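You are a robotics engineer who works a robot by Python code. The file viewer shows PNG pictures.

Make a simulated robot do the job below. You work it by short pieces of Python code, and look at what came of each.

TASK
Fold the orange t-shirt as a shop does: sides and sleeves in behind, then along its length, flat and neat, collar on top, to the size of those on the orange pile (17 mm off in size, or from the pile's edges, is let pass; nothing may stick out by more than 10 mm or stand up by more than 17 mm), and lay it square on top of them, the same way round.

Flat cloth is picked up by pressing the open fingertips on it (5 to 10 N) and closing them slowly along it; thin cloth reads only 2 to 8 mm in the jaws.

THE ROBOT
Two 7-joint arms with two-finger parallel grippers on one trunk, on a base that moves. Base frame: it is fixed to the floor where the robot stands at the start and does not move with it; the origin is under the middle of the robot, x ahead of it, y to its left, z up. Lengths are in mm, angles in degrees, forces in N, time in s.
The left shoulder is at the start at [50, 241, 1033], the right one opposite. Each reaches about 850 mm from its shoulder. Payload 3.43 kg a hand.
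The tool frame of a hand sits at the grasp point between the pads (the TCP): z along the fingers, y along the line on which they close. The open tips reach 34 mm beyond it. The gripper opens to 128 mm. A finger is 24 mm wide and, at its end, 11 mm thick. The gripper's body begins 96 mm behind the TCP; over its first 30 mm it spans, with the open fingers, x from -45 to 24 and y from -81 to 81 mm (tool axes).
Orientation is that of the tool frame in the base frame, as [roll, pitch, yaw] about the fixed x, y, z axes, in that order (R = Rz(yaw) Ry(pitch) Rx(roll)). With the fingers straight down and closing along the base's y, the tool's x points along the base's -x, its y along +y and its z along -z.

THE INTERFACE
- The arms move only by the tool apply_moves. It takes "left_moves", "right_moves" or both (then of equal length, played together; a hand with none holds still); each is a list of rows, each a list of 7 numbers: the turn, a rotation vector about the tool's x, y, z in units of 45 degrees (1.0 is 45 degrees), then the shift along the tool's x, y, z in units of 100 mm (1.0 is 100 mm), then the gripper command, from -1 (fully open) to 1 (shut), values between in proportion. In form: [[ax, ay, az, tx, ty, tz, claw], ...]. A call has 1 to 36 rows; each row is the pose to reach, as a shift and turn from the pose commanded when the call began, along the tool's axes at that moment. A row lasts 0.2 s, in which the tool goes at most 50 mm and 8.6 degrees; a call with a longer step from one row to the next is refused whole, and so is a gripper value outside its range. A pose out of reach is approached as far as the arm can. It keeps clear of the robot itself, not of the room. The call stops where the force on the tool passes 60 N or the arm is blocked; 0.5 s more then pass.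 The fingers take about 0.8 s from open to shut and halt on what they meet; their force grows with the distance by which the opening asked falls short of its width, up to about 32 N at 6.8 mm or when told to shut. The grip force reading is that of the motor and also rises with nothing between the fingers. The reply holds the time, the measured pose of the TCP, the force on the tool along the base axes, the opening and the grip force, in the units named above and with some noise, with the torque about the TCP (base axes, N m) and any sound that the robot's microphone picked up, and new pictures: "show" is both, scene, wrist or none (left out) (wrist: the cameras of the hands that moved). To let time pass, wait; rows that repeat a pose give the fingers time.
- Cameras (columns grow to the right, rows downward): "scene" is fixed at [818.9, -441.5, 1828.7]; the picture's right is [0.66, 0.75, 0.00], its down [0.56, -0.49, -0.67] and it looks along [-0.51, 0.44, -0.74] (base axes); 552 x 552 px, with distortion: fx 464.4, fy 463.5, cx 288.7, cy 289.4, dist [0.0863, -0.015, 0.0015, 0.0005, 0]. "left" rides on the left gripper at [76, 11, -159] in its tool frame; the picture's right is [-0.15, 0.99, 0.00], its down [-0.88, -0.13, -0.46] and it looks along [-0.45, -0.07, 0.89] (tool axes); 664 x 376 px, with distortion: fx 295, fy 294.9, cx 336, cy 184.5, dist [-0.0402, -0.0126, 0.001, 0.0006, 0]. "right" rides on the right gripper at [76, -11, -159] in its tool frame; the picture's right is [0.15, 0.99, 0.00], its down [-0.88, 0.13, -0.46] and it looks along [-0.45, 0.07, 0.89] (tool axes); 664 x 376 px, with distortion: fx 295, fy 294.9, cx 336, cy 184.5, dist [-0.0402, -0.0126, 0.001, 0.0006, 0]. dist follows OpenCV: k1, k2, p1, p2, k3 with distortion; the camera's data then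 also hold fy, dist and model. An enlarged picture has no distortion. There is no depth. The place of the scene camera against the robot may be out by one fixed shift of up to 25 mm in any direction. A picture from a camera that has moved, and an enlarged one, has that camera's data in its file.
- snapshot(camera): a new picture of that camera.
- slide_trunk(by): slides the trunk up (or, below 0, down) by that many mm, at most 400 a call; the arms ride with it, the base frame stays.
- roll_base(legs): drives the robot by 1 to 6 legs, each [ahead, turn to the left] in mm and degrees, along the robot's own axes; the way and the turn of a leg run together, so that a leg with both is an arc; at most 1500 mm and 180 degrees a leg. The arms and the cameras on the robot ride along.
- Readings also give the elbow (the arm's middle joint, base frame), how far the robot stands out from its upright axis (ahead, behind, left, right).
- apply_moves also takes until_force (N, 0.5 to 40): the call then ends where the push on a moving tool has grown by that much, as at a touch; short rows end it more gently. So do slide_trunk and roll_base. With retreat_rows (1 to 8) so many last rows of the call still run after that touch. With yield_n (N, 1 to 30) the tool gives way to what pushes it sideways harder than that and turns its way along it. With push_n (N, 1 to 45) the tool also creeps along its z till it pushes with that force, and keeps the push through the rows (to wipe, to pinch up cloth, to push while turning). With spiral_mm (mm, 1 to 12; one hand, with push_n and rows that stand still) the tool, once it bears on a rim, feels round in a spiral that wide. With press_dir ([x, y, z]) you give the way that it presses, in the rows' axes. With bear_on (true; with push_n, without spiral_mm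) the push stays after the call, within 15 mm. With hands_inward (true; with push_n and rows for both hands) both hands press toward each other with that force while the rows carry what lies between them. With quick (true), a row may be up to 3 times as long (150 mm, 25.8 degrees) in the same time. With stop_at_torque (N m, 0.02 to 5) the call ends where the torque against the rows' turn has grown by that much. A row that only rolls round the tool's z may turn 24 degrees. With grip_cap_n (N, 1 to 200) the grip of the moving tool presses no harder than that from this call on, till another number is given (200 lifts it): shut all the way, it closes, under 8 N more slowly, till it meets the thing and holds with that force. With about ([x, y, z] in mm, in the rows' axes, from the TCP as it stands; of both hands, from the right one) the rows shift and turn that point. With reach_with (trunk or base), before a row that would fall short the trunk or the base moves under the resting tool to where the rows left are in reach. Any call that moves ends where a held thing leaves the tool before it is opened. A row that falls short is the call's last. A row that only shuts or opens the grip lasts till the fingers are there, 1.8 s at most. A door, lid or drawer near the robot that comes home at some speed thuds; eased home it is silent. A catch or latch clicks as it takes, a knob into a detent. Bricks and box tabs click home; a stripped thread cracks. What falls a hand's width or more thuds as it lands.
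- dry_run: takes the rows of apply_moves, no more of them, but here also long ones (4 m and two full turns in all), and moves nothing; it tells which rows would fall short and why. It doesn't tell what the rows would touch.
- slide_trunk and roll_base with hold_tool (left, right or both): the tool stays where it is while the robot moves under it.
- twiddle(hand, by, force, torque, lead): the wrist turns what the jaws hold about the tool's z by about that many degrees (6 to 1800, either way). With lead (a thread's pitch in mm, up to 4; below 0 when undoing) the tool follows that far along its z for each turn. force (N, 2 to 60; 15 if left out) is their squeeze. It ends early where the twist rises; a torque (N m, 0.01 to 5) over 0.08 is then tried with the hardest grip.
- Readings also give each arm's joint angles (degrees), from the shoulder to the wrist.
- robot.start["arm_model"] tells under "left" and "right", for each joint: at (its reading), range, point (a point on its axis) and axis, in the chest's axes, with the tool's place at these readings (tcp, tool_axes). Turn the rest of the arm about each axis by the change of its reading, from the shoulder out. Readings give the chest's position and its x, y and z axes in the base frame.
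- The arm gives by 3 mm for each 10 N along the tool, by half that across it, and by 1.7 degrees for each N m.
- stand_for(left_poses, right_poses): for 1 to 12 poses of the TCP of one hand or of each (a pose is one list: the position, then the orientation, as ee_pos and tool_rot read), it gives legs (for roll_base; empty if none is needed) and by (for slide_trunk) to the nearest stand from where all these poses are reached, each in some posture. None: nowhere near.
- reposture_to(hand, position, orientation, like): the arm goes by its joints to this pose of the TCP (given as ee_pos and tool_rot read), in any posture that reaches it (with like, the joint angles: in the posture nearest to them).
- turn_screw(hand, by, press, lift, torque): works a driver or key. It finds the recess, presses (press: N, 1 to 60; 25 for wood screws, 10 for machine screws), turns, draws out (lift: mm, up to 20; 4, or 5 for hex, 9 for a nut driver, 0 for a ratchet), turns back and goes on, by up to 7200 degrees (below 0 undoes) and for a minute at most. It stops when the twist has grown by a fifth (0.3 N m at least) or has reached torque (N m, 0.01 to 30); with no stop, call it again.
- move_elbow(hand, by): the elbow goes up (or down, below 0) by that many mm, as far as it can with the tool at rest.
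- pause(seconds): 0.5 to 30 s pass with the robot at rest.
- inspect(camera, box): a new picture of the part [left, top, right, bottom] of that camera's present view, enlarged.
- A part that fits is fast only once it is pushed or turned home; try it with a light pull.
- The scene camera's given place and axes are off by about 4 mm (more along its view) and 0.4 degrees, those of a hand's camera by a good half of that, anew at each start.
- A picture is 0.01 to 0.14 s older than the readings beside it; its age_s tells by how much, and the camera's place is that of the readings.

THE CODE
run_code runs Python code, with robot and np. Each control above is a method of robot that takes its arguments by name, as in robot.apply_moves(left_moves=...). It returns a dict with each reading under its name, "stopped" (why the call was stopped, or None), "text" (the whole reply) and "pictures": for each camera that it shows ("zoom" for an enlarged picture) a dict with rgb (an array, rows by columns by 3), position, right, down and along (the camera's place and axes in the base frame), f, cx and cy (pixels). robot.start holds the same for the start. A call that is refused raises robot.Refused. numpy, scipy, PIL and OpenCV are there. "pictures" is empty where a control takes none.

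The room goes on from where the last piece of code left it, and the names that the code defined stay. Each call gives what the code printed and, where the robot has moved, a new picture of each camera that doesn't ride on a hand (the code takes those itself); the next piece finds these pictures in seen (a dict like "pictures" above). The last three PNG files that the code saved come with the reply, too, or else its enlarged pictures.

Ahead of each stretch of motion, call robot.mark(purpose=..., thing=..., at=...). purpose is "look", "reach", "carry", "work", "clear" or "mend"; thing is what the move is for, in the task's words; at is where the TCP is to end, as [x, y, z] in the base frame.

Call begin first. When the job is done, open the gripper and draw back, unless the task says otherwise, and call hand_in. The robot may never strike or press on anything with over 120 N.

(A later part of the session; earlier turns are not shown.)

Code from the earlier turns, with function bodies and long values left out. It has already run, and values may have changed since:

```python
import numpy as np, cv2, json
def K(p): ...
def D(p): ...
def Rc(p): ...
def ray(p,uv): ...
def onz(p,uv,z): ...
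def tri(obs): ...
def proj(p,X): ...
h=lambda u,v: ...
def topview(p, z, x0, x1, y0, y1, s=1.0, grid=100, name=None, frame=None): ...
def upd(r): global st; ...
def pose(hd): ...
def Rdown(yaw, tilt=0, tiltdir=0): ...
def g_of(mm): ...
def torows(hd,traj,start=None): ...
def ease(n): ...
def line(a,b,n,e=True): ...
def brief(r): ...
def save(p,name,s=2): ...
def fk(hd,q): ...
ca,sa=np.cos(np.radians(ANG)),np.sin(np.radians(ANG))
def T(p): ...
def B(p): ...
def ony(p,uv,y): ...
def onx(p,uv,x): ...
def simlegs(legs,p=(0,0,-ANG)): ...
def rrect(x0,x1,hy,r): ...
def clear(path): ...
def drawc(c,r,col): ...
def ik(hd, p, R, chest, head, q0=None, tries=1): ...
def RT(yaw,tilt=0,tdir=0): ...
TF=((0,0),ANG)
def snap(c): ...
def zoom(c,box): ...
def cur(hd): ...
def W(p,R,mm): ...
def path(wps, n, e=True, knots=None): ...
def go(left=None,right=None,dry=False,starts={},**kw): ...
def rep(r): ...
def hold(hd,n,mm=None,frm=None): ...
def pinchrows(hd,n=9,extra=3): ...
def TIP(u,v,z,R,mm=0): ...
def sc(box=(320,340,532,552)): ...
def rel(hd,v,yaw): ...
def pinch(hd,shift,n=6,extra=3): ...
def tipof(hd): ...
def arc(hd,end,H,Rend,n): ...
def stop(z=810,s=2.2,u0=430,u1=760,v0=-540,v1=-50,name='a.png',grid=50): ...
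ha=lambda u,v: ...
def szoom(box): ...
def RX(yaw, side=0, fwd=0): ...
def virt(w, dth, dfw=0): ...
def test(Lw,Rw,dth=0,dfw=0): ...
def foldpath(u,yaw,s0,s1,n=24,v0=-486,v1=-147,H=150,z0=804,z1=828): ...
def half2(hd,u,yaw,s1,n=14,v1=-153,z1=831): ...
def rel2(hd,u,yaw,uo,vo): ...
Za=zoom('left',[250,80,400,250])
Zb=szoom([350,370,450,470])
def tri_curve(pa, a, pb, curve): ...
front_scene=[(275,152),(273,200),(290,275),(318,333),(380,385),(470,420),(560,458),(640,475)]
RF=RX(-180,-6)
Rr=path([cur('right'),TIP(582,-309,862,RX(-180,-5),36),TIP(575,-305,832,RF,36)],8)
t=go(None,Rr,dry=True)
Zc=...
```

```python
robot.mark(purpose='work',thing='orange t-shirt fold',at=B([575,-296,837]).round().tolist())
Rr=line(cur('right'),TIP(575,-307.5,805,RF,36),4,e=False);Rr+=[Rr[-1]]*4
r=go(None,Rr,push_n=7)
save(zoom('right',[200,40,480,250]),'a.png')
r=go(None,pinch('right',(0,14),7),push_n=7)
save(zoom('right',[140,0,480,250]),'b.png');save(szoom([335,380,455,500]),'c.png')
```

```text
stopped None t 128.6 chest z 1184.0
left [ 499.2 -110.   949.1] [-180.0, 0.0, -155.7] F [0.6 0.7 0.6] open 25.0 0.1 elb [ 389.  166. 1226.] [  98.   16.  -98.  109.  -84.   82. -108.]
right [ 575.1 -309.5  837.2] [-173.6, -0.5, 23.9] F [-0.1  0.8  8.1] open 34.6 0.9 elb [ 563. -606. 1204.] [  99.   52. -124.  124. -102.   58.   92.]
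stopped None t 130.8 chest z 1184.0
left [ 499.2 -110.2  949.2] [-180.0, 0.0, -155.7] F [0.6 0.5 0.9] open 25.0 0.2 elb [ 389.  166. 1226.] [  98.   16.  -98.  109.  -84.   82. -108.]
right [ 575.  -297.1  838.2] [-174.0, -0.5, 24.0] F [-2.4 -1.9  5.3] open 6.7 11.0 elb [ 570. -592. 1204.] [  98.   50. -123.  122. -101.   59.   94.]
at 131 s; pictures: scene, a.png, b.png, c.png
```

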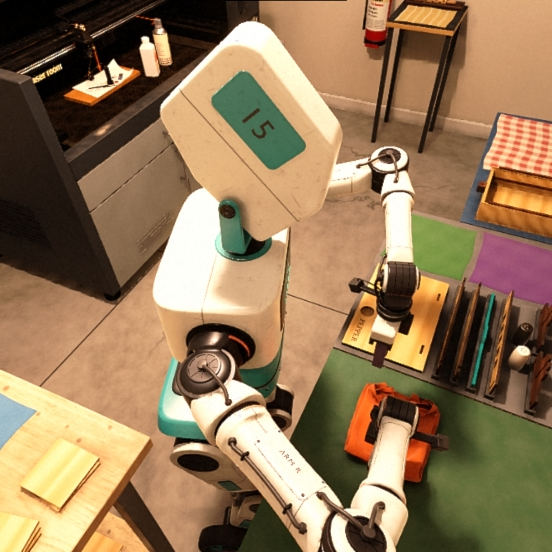

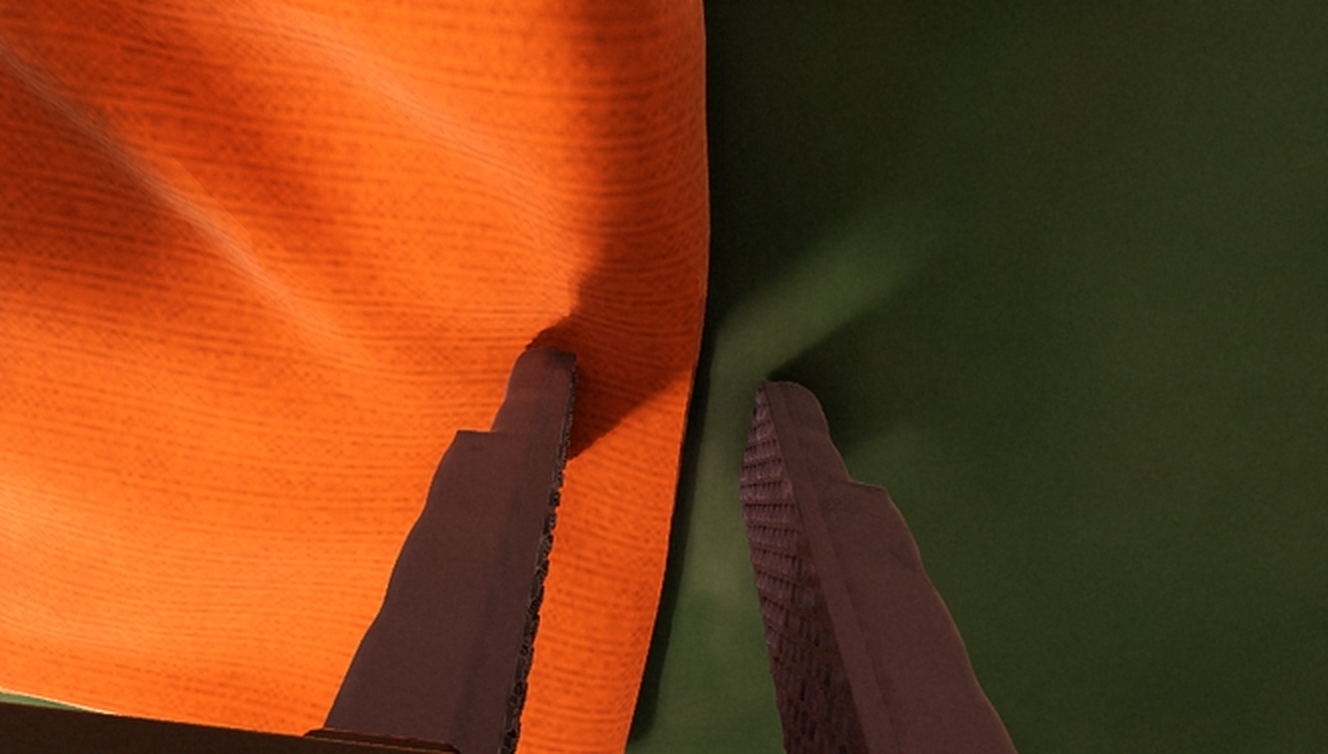

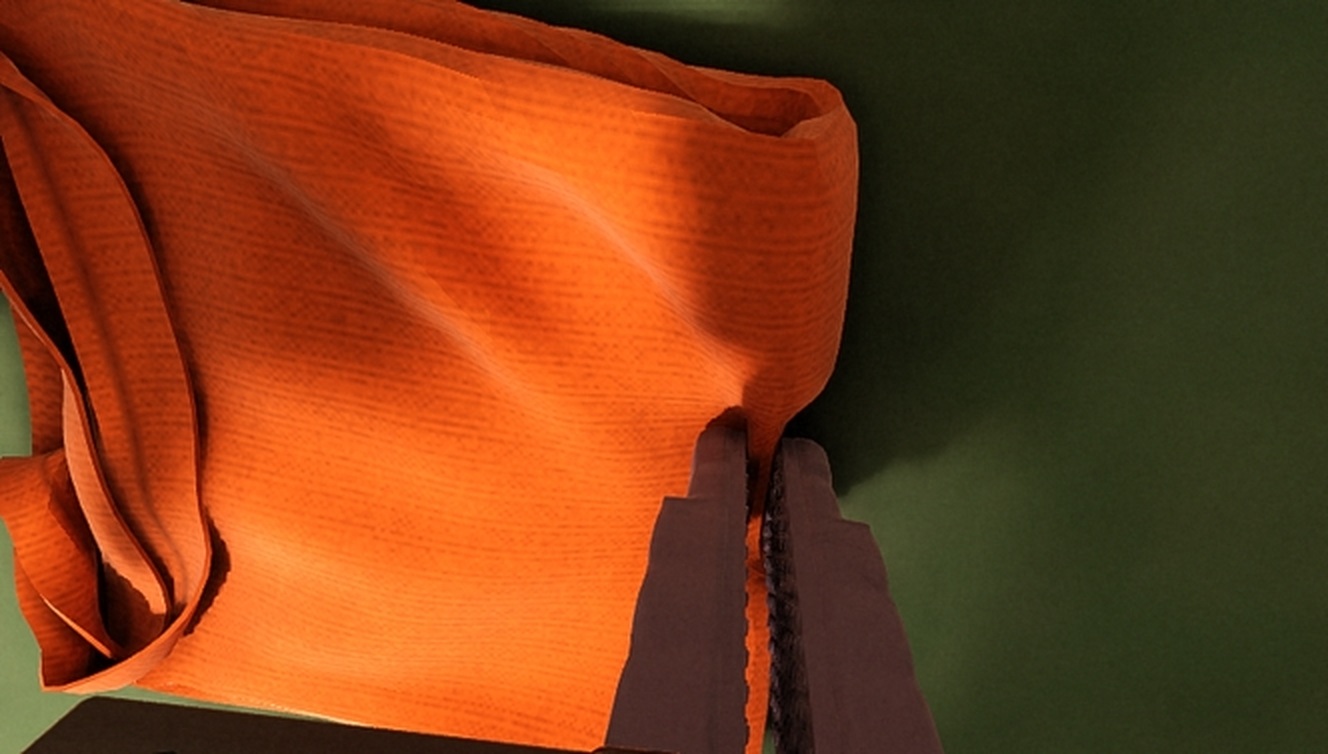

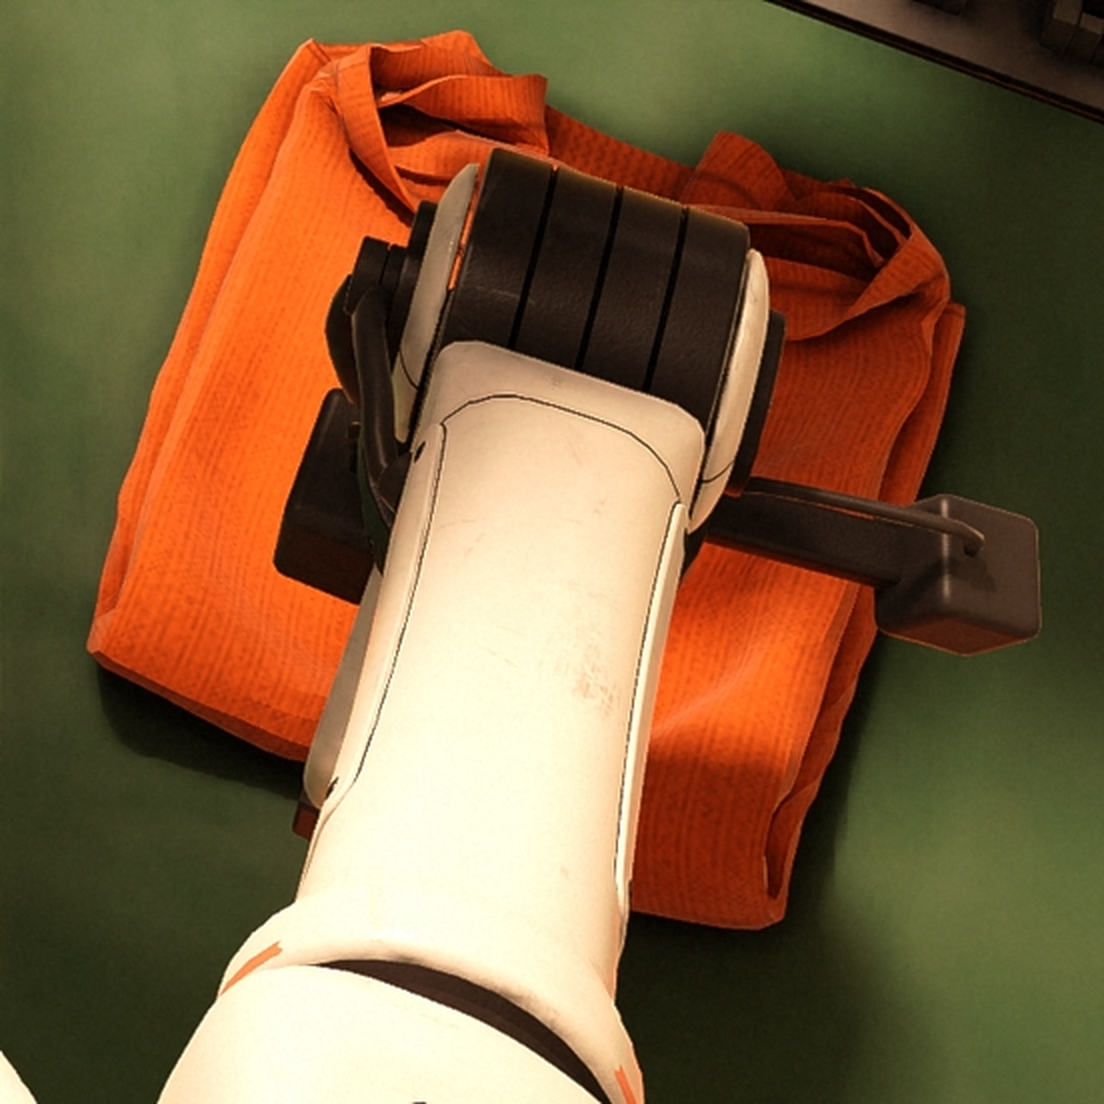

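```python
Zc=zoom('right',[60,0,400,250]);topview(Zc,824,470,690,-320,-70,4,grid=20,frame=TF,name='a.png')
def trail(v,z,tilt,op,u=574):
    # pose from the place of the trailing (right-hand side) pad's tip
    return TIP(u,v+op/2*np.cos(np.radians(tilt)),z-op/2*np.sin(np.radians(tilt)),RX(0,tilt),op)
for tl in(4,8):
    L=path([cur('left'),trail(-172,865,tl,62),trail(-174,817,tl,62)],9)
    L+=path([L[-1],trail(-135,817,tl,34),trail(-96,816,tl,24),trail(-85,850,tl,24)],12)
    go(L,dry=True)
```

```text
every row is in reach
every row is in reach
at 131 s; pictures: scene, a.png
```

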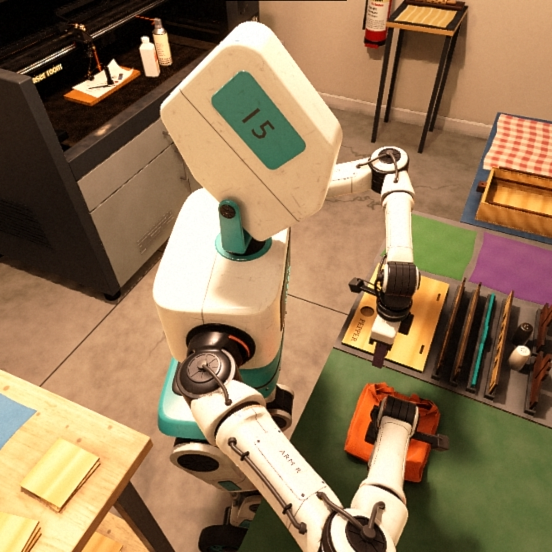

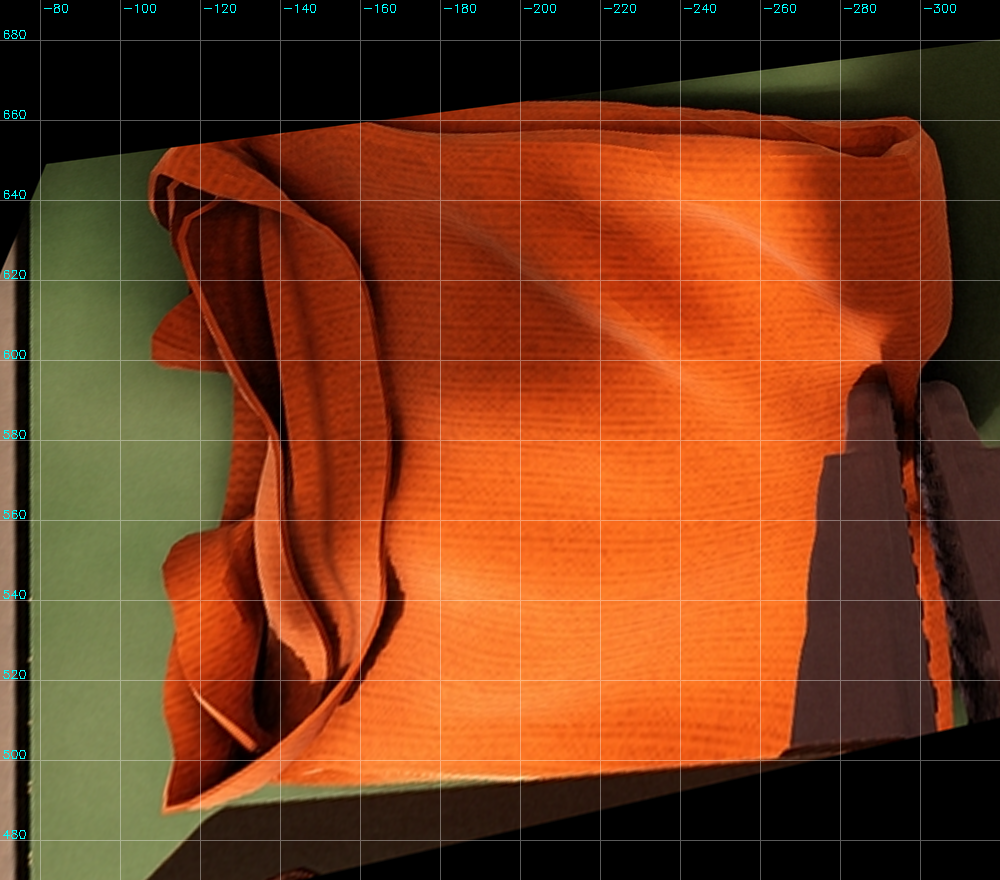

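```python
robot.mark(purpose='mend',thing='orange t-shirt hem',at=B([574,-75,900]).round().tolist())
tl=4
L=path([cur('left'),trail(-176,865,tl,66,577),trail(-179,816,tl,66,577)],9)
L+=path([L[-1],trail(-138,815,tl,36,577),trail(-96,812,tl,24,577),trail(-86,840,tl,24,577),trail(-90,905,0,24,550)],16)
t=go(L,dry=True)
if 'every row' in t:
    r=go(L)
    Zc=zoom('right',[60,0,400,250]);save(Zc,'a.png');Za=zoom('left',[150,0,450,220]);save(Za,'b.png');save(szoom([335,370,455,490]),'c.png')
```

```text
every row is in reach
stopped None t 136.3 chest z 1184.1
left [550.3 -77.8 940. ] [-179.9, 0.0, -156.2] F [1.9 0.5 0.7] open 24.5 0.0 elb [ 386.  171. 1218.] [  97.   17. -100.   98.  -84.   82. -120.]
right [ 575.1 -296.8  838. ] [-173.9, -0.5, 24.0] F [-4.  -0.8  7. ] open 6.7 11.0 elb [ 570. -592. 1204.] [  98.   50. -123.  122. -101.   59.   94.]
at 136 s; pictures: scene, a.png, b.png, c.png
```

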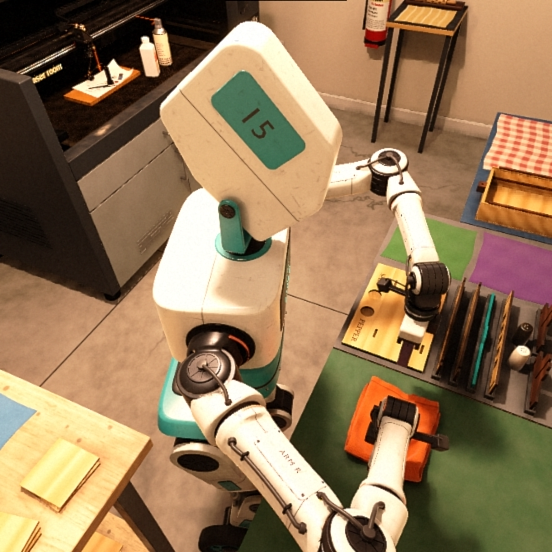

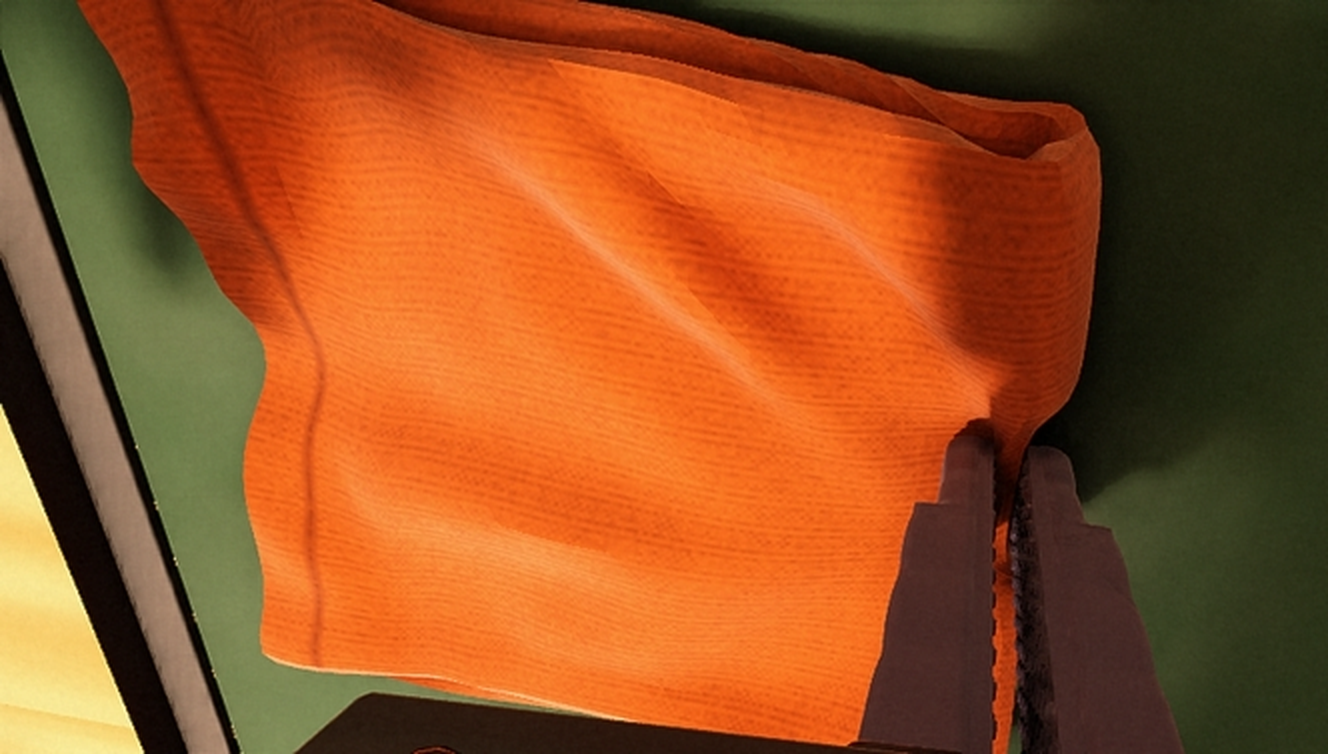

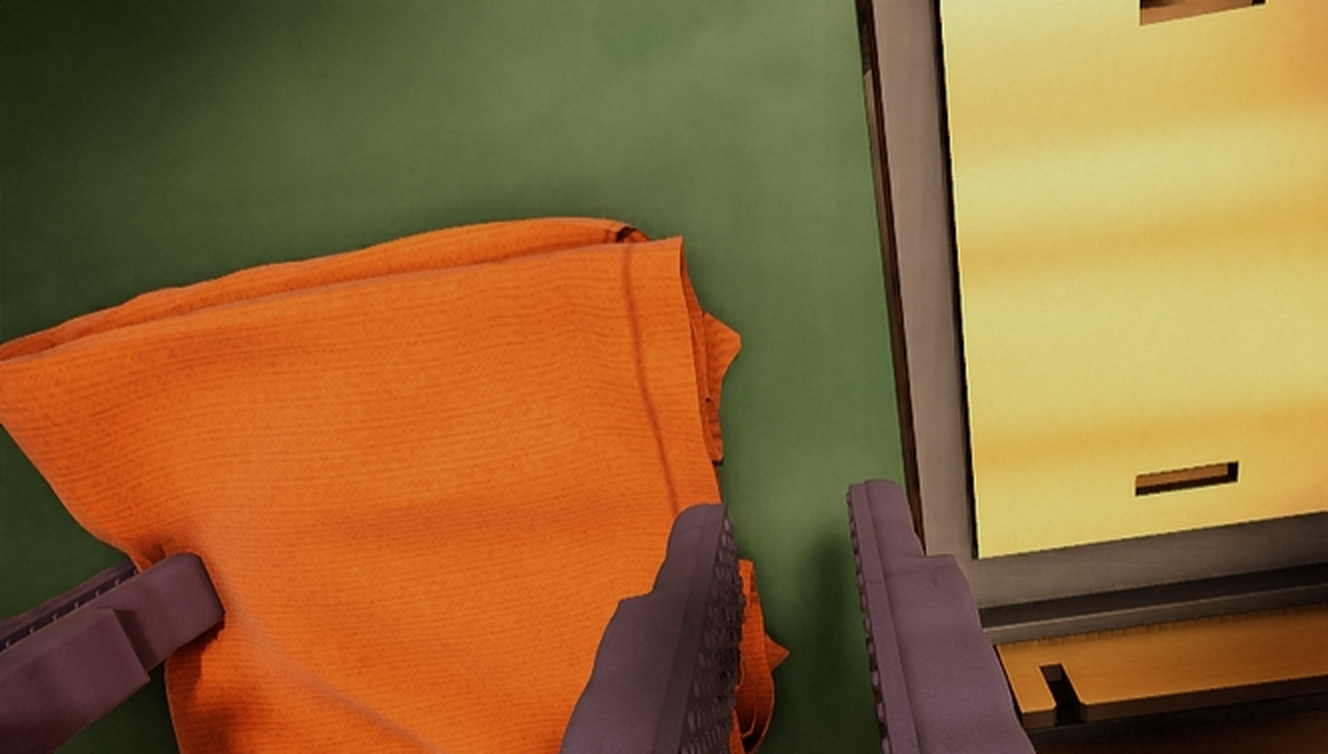

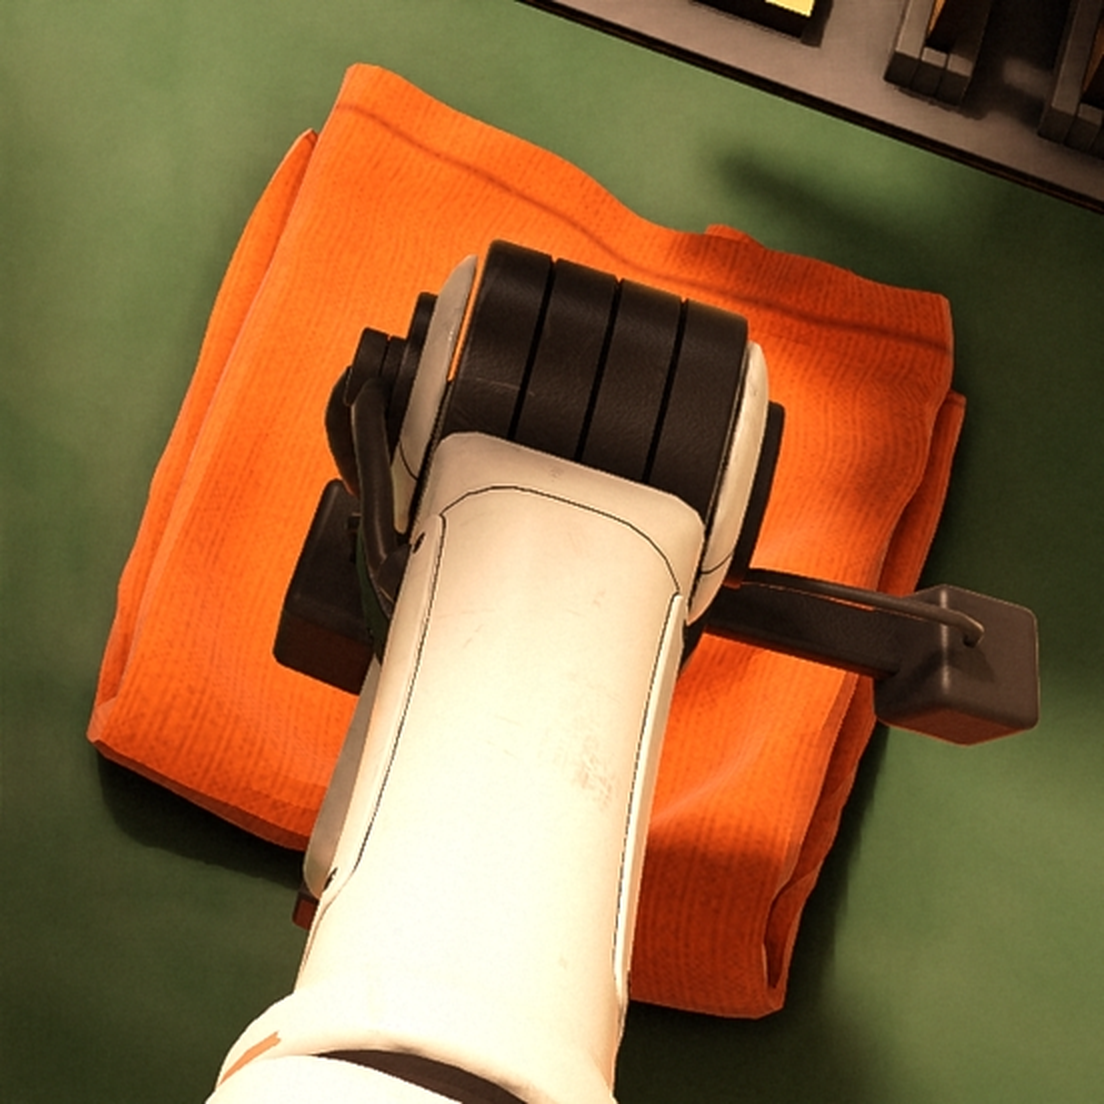

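```python
robot.mark(purpose='carry',thing='folded orange t-shirt',at=B([620,-290,1080]).round().tolist())
Rr=path([cur('right'),TIP(577,-280,880,RX(-180,-6),0),TIP(590,-265,980,RX(-180,0),0),TIP(620,-290,1048,RX(-180,8),0)],16)
t=go(None,Rr,dry=True)
if 'every row' in t:
    r=go(None,Rr)
    Pr=snap('right');Pl=snap('left');save(Pr,'a.png');save(Pl,'b.png');save(szoom([330,350,500,520]),'c.png')
```

```text
every row is in reach
stopped None t 139.9 chest z 1183.7
left [550.8 -77.7 939.4] [-179.9, -0.1, -156.2] F [1.7 0.2 2. ] open 24.5 0.1 elb [ 386.  171. 1217.] [  97.   17. -100.   98.  -84.   82. -120.]
right [ 621.2 -285.  1077.9] [172.1, 0.3, 23.8] F [-2.4  1.4 -1.5] open 3.8 32.3 elb [ 558. -547. 1316.] [ 123.   38. -108.  104.  -66.   96.   81.]
at 141 s; pictures: scene, a.png, b.png, c.png
```

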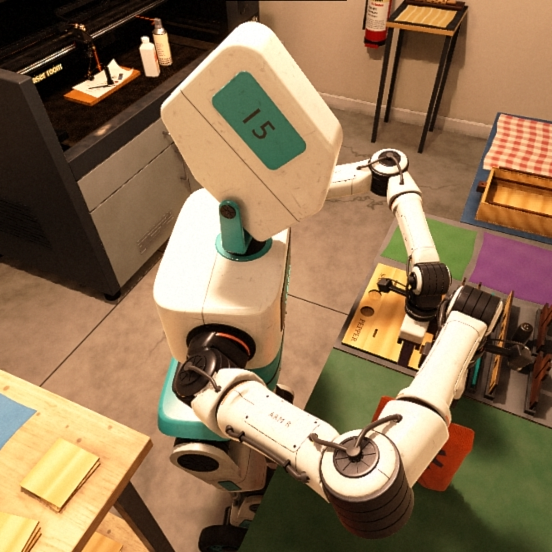

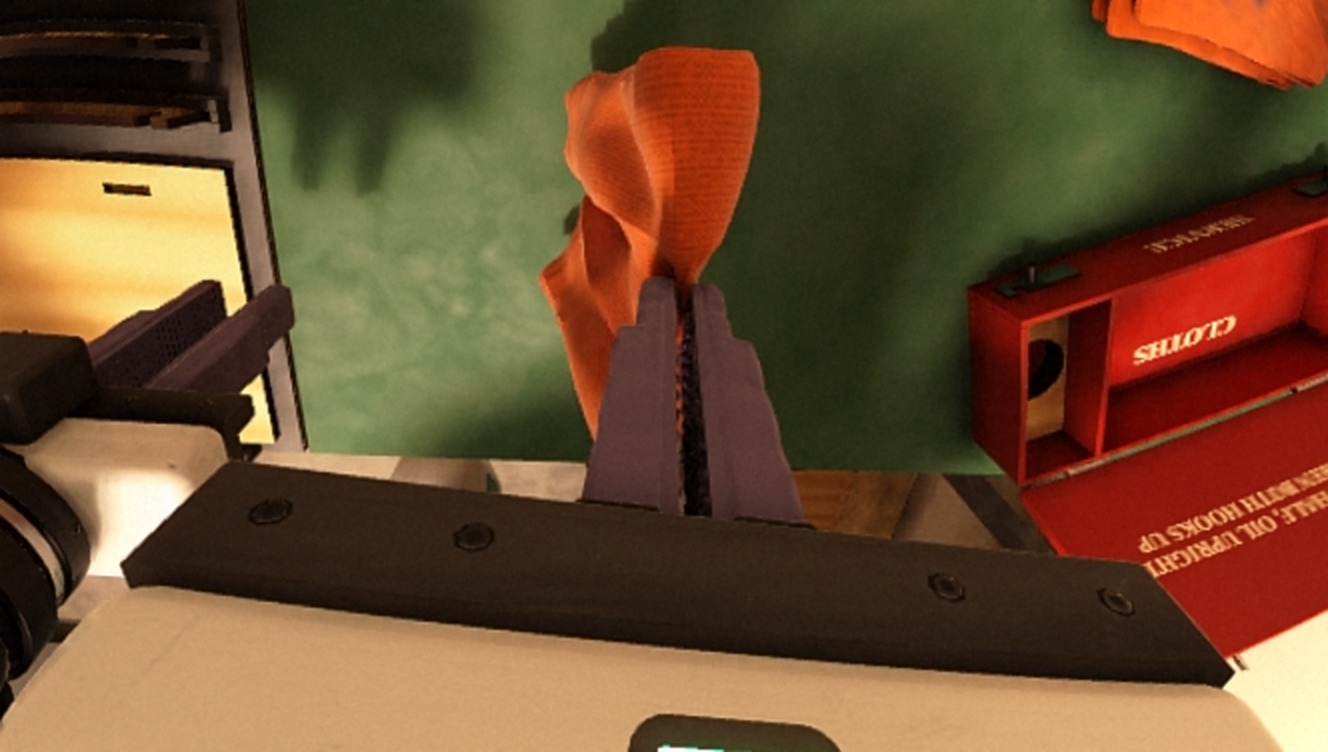

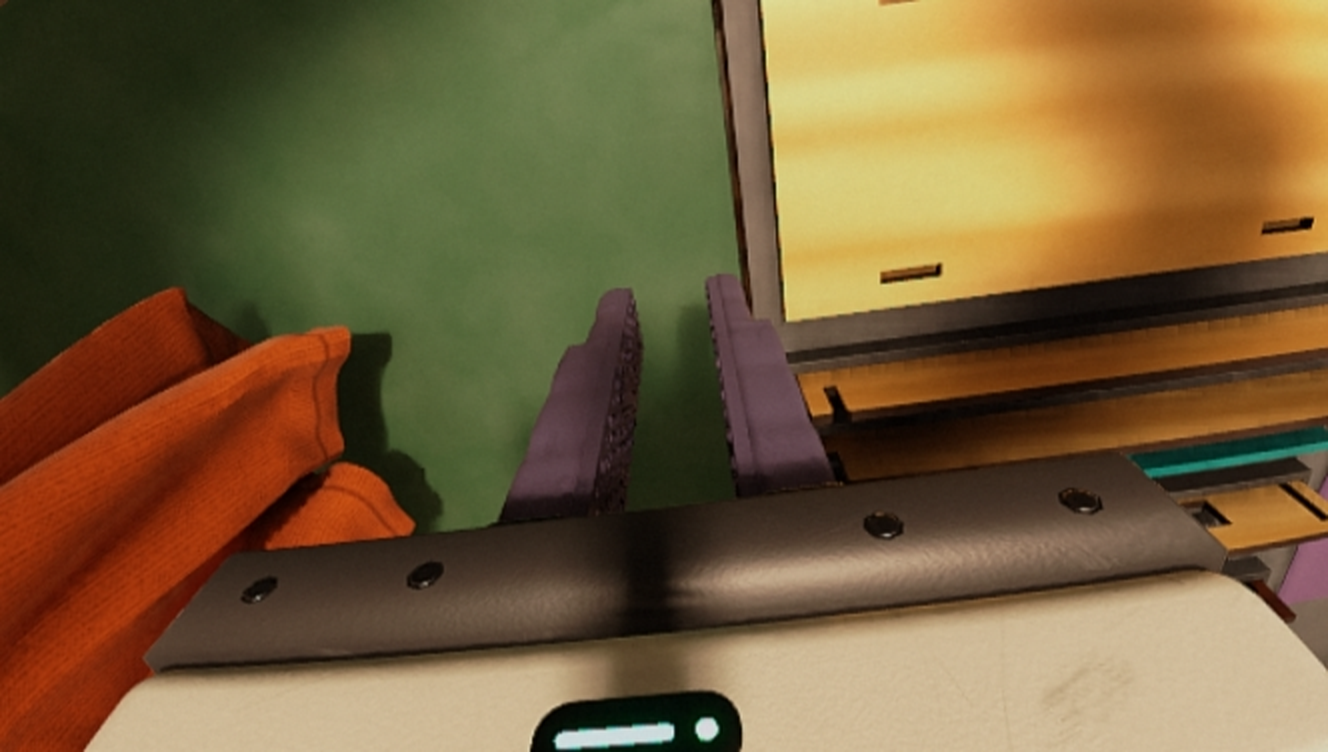

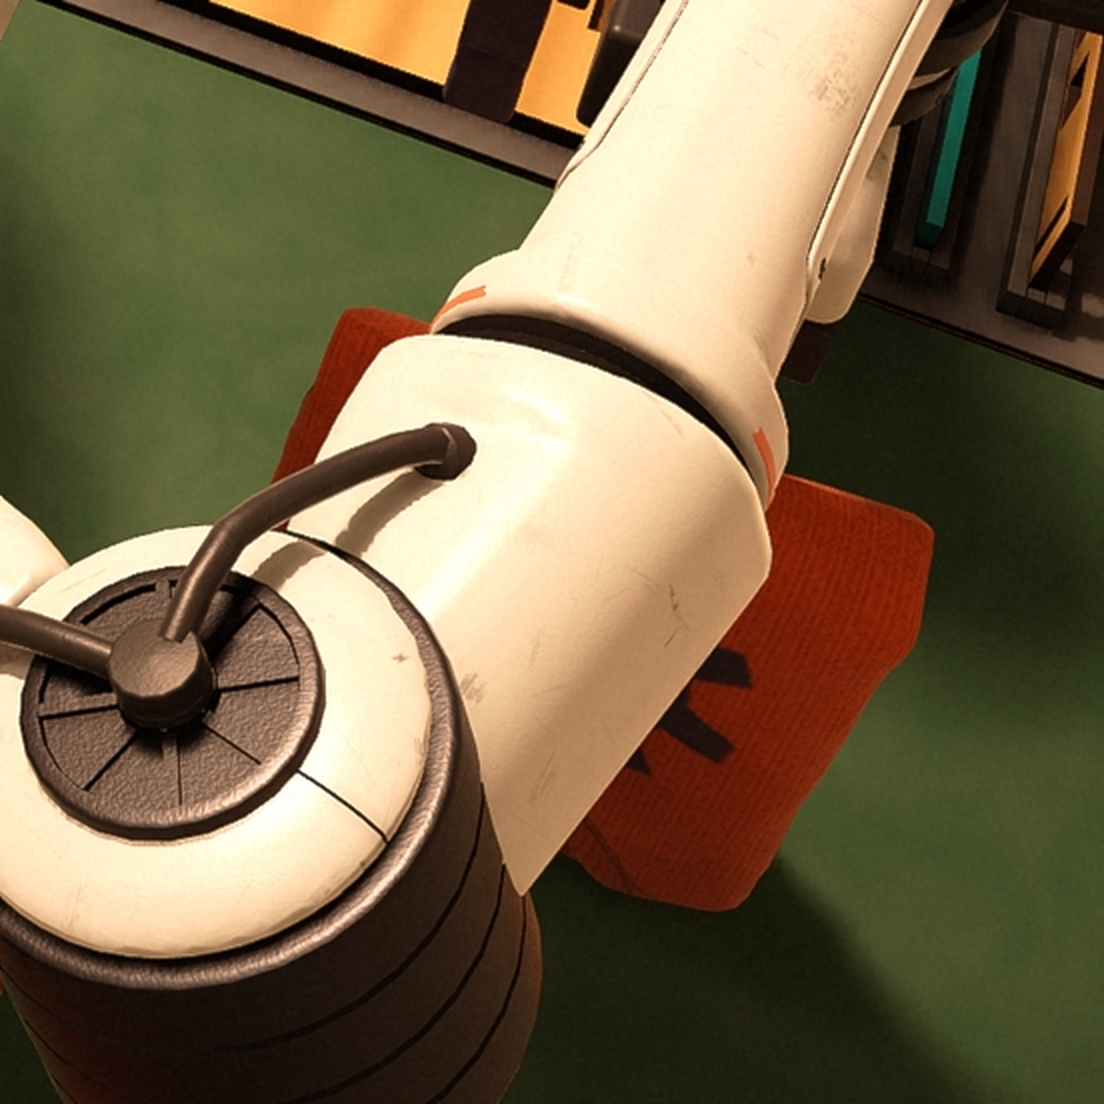

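```python
Za=zoom('left',[0,110,240,300]);save(Za,'a.png');Zc=zoom('right',[230,0,420,230]);save(Zc,'b.png');Zb=szoom([330,350,500,520])
print(tipof('right'))
```

```text
[ 621.  -289.7 1044.2]
at 141 s; pictures: a.png, b.png
```

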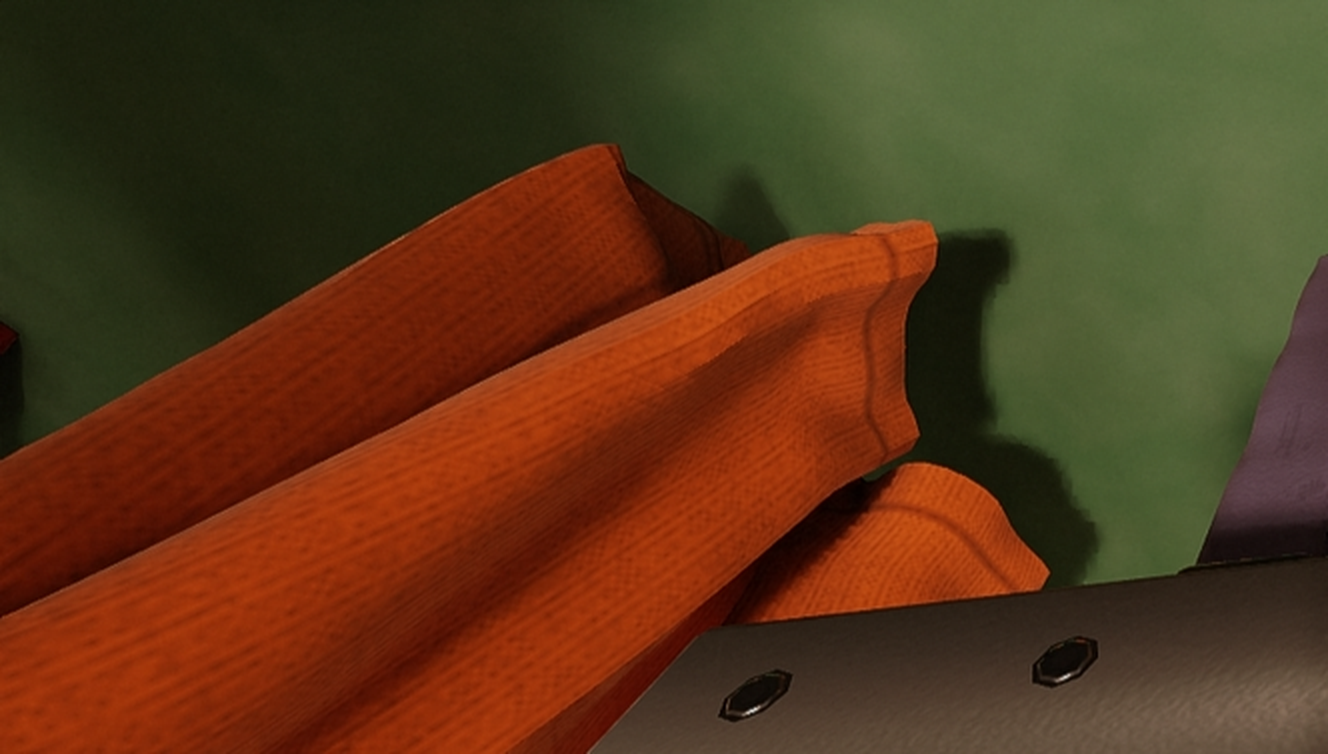

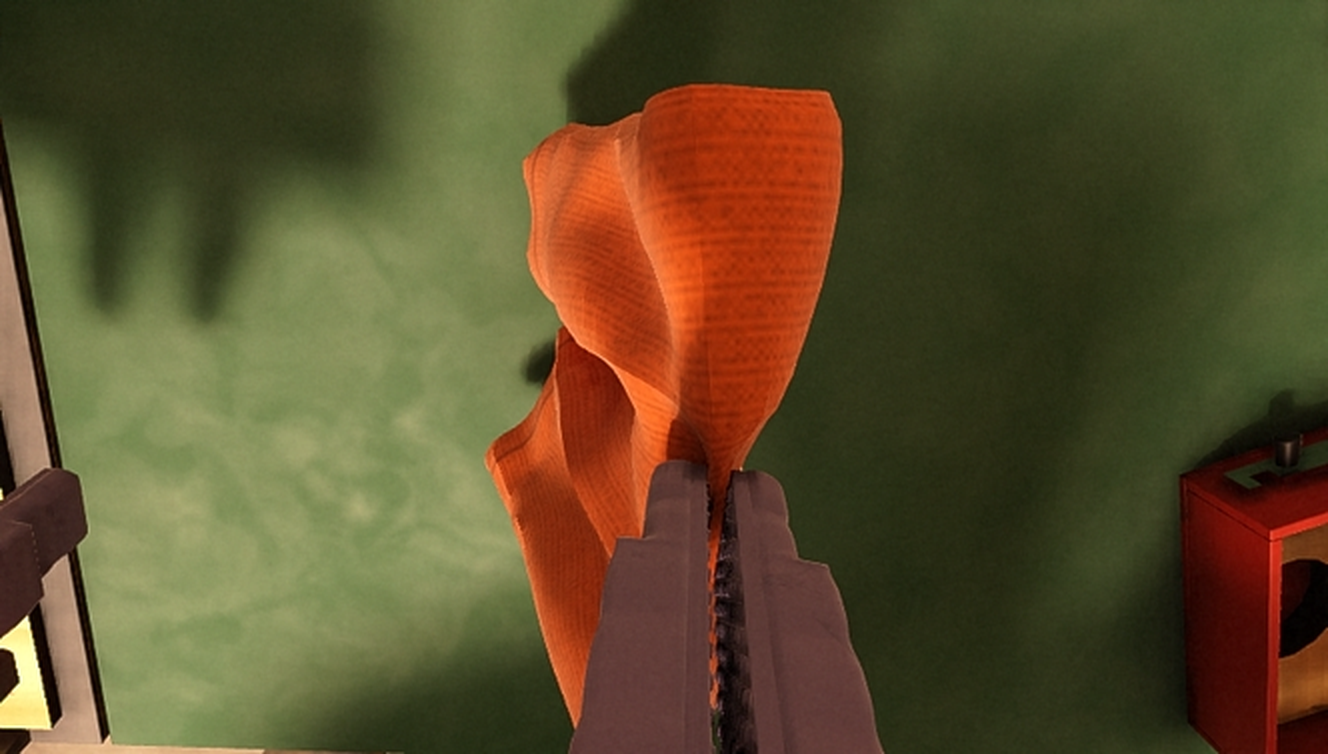

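```python
def tt(n,*obs):
    X,e=tri([(p,h(*a)) for p,a in obs]);print(n,T(X),np.round(e,1));return T(X)
tt('hem near',(Za,(935,235)),(Zc,(486,458)))
tt('hem mid',(Za,(918,436)),(Zc,(560,330)))
tt('hem far?',(Za,(1048,573)),(Zc,(525,163)))
tt('fold far',(Zb,(933,530)),(Zc,(830,93)))
tt('fold far b',(Zb,(915,508)),(Zc,(700,85)))
for v in(-280,-300,-320):
    def onv(p,uv,v):
        o,d=ray(p,uv);o_,d_=T(o),np.array([ca*d[0]+sa*d[1],-sa*d[0]+ca*d[1],d[2]]);return (o_+d_*(v-o_[1])/d_[1]).round()
    print(v,'near shoulder',onv(Za,h(612,146),v),'far shoulder',onv(Zb,h(735,908),v),'fold near',onv(Zb,h(345,312),v))
```

```text
hem near [ 560.4 -232.3  848.2] [0.4 0.4]
hem mid [ 617.7 -258.7  853.5] [0.4 0.4]
hem far? [ 674.9 -241.9  850.2] [0.4 0.4]
fold far [ 700.7 -291.3 1074.8] [4. 4.]
fold far b [ 699.1 -274.1 1053.3] [4.2 4.2]
-280 near shoulder [ 520. -280.  873.] far shoulder [ 712. -280.  789.] fold near [ 538. -280. 1051.]
-300 near shoulder [ 524. -300.  852.] far shoulder [ 706. -300.  833.] fold near [ 539. -300. 1085.]
-320 near shoulder [ 528. -320.  831.] far shoulder [ 699. -320.  878.] fold near [ 540. -320. 1118.]
at 141 s; pictures: none, as the robot has not moved
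```

```python
UP=866
def laypath(t0,t1,fw=0):
    return [TIP(700,-420,1075,RX(-180,15),0),TIP(820,-680,1095,RX(-180,t0*.8,fw),0),TIP(UP,-860,1085,RX(-180,t0,fw),0),TIP(UP,-860,1022,RX(-180,t0,fw),0),TIP(UP,-785,1020,RX(-180,t0,0),0),TIP(UP,-715,962,RX(-180,t1),0),TIP(UP,-645,900,RX(-180,t1),0),TIP(UP,-599,870,RX(-180,t1),0),TIP(UP,-550,880,RX(-180,t1),0)]
for dfw in(0,40):
    for t0 in(35,45,55,65):
        print(dfw,t0,test(None,laypath(t0,50),0,dfw)[:170])
```

```text
0 35 right hand would fall short: row 3, 4, 5 (row 3: the arm is stretched; short by 55.0 mm and 2.0 degrees; another posture of the arm reaches the last pose; with reach_with
0 45 right hand would fall short: row 3, 4 (row 3: the arm is stretched; short by 19.0 mm and 1.0 degrees; another posture of the arm reaches the last pose; with reach_with th
0 55 every row is in reach
0 65 every row is in reach
40 35 every row is in reach
40 45 every row is in reach
40 55 every row is in reach
40 65 every row is in reach
at 141 s; pictures: scene
```

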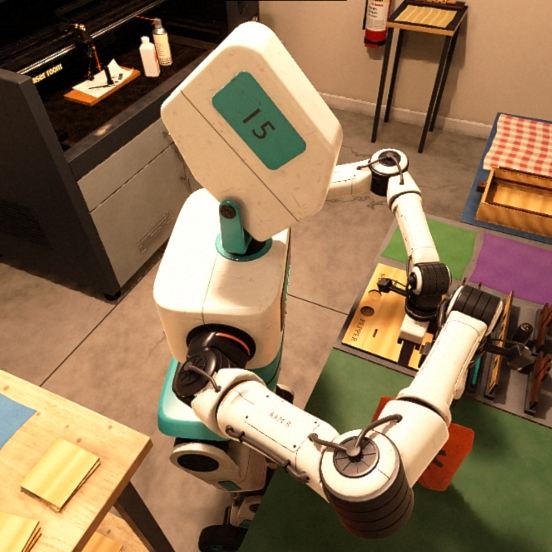

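```python
robot.mark(purpose='carry',thing='folded orange t-shirt',at=TIP(UP,-858,1085,RX(-180,56))[0].round().tolist())
Rr=path([cur('right'),TIP(730,-430,1082,RX(-180,20),0),TIP(835,-680,1092,RX(-180,42),0),TIP(UP,-858,1085,RX(-180,56),0)],30)
t=go(None,Rr,dry=True)
if 'every row' in t:
    r=go(None,Rr)
    Pr=snap('right');save(Pr,'a.png');save(zoom('right',[20,0,420,260]),'b.png')
```

```text
every row is in reach
stopped None t 147.5 chest z 1183.3
left [550.8 -77.6 939.3] [-179.9, -0.1, -156.2] F [0.2 1.5 1.9] open 24.5 0.0 elb [ 386.  171. 1217.] [  97.   17. -100.   98.  -84.   82. -120.]
right [ 868.8 -827.6 1106.2] [123.3, 0.1, 24.3] F [ 0.6 -1.3 -0.7] open 3.7 32.1 elb [ 572. -581. 1231.] [ 106.   47. -128.   25. -118.   84.   -3.]
at 148 s; pictures: scene, a.png, b.png
```

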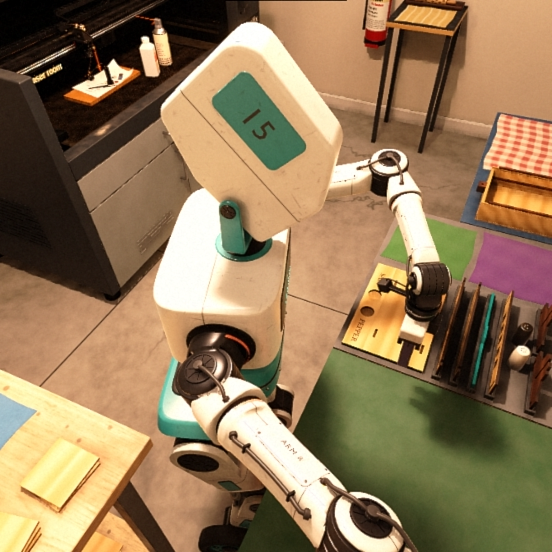

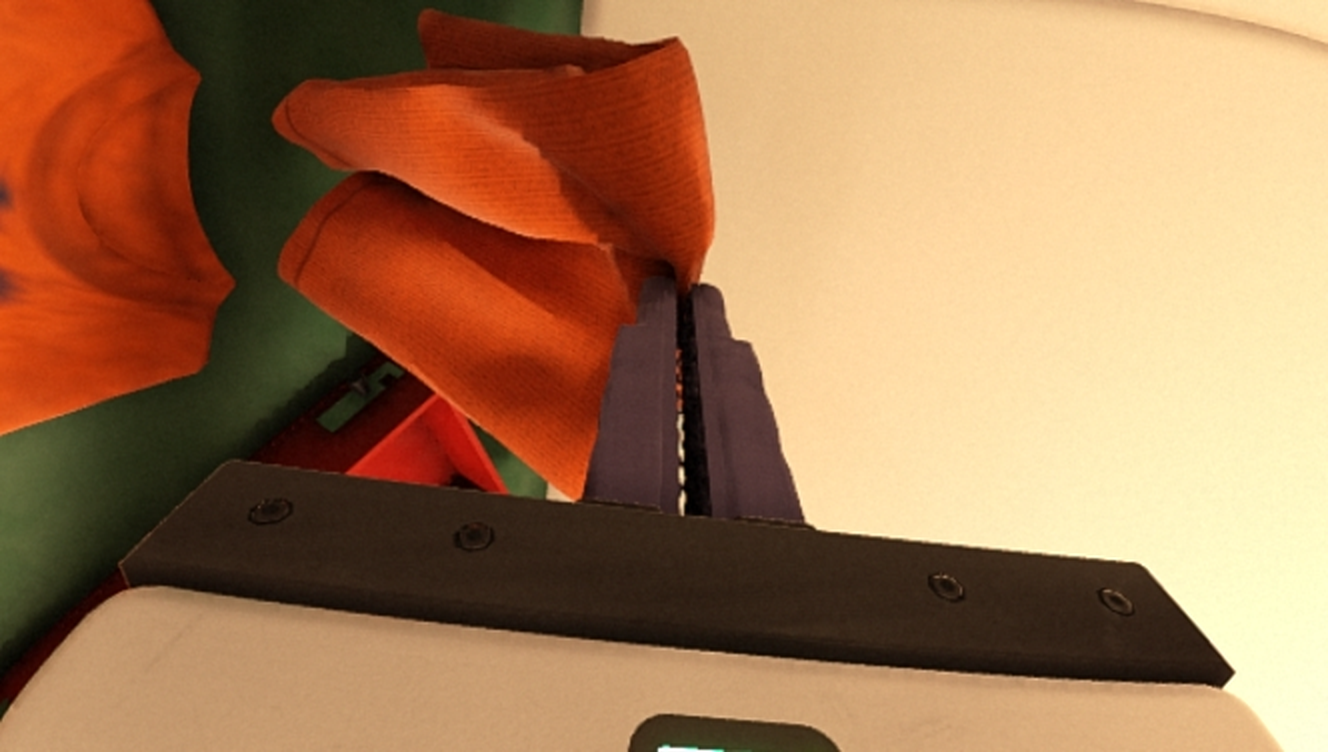

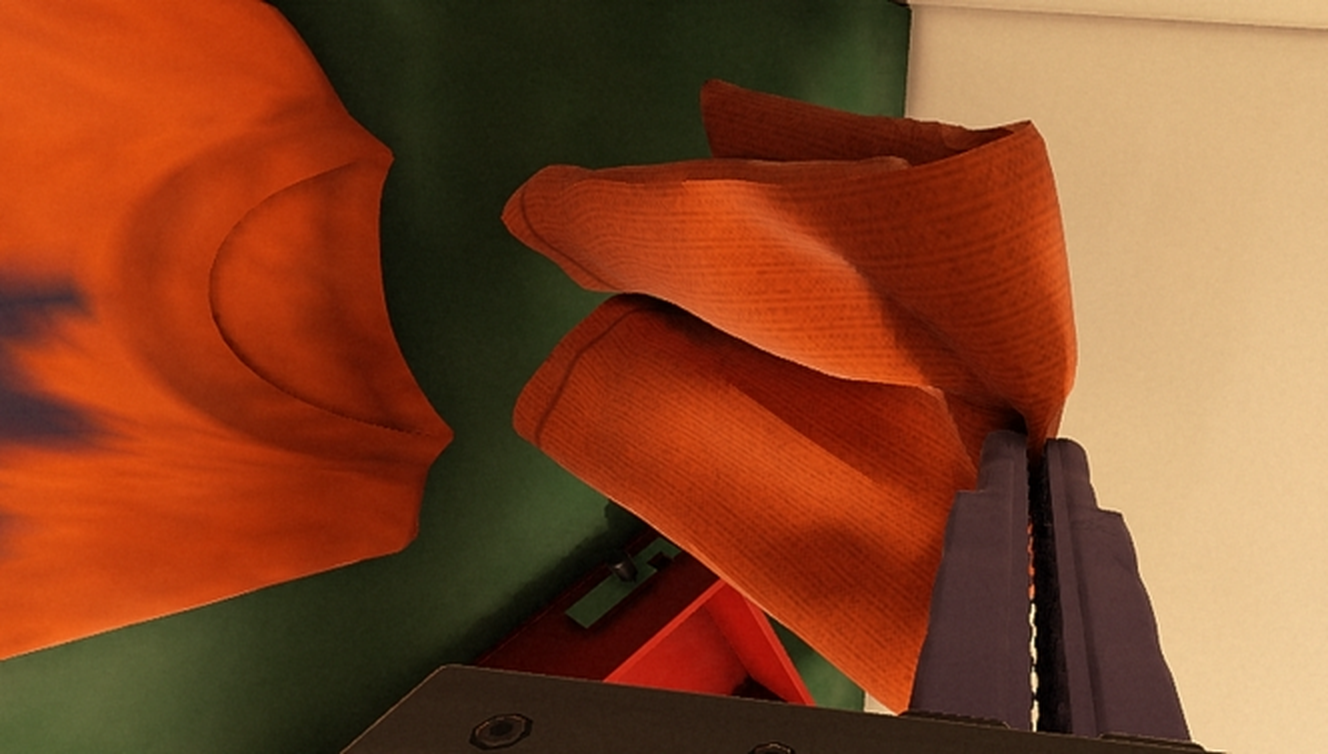

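```python
Zc=zoom('right',[20,0,420,260]);print(tipof('right'))
for z in(890,905):
    print(z,[T(onz(Zc,h(*a),z))[:2].tolist() for a in[(555,165),(502,215),(590,290),(625,295),(515,400),(520,432),(705,82)]])
print('pile tips',[T(onz(Zc,h(*a),850))[:2].tolist() for a in[(392,157),(453,436),(412,545)]])
```

```text
[ 868.9 -856.  1087.5]
890 [[921.3, -842.2], [904.4, -822.7], [879.0, -849.8], [876.6, -863.5], [840.7, -817.6], [828.2, -817.5], [955.8, -903.5]]
905 [[922.5, -834.3], [906.5, -815.8], [882.3, -841.5], [880.0, -854.5], [846.0, -810.9], [834.2, -810.9], [955.2, -892.5]]
pile tips [[915.9, -809.3], [815.5, -810.5], [773.3, -788.8]]
at 150 s; pictures: 279_zoom.png
```

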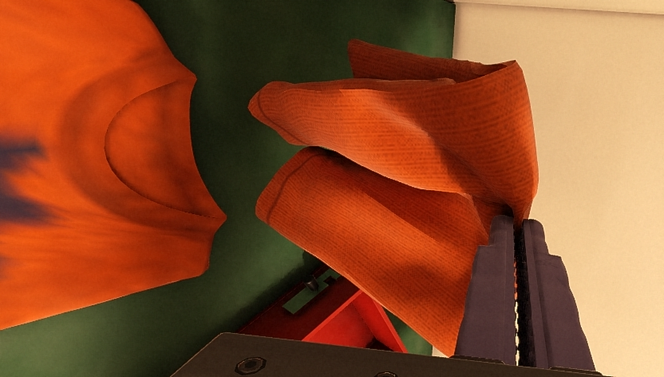

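```python
robot.mark(purpose='carry',thing='folded orange t-shirt',at=TIP(UP,-599,872,RX(-180,52))[0].round().tolist())
Rr=path([cur('right'),TIP(867,-853,1025,RX(-180,56),0),TIP(UP,-825,1004,RX(-180,54),0),TIP(UP,-755,992,RX(-180,50),0)],18)
t=go(None,Rr,dry=True)
if 'every row' in t:
    r=go(None,Rr)
    Pr=snap('right');save(Pr,'a.png');save(zoom('right',[60,0,460,260]),'b.png')
```

```text
every row is in reach
stopped None t 153.8 chest z 1183.3
left [551.  -77.5 939.2] [-179.8, -0.1, -156.2] F [0.4 1.1 2. ] open 24.5 0.1 elb [ 386.  171. 1217.] [  97.   17. -100.   98.  -84.   82. -120.]
right [ 866.4 -728.4 1014.8] [130.3, -0.1, 24.2] F [ 1.  -3.5 -0.6] open 3.7 31.6 elb [ 571. -586. 1217.] [ 102.   48. -124.   44. -115.   91.   15.]
at 154 s; pictures: scene, a.png, b.png
```

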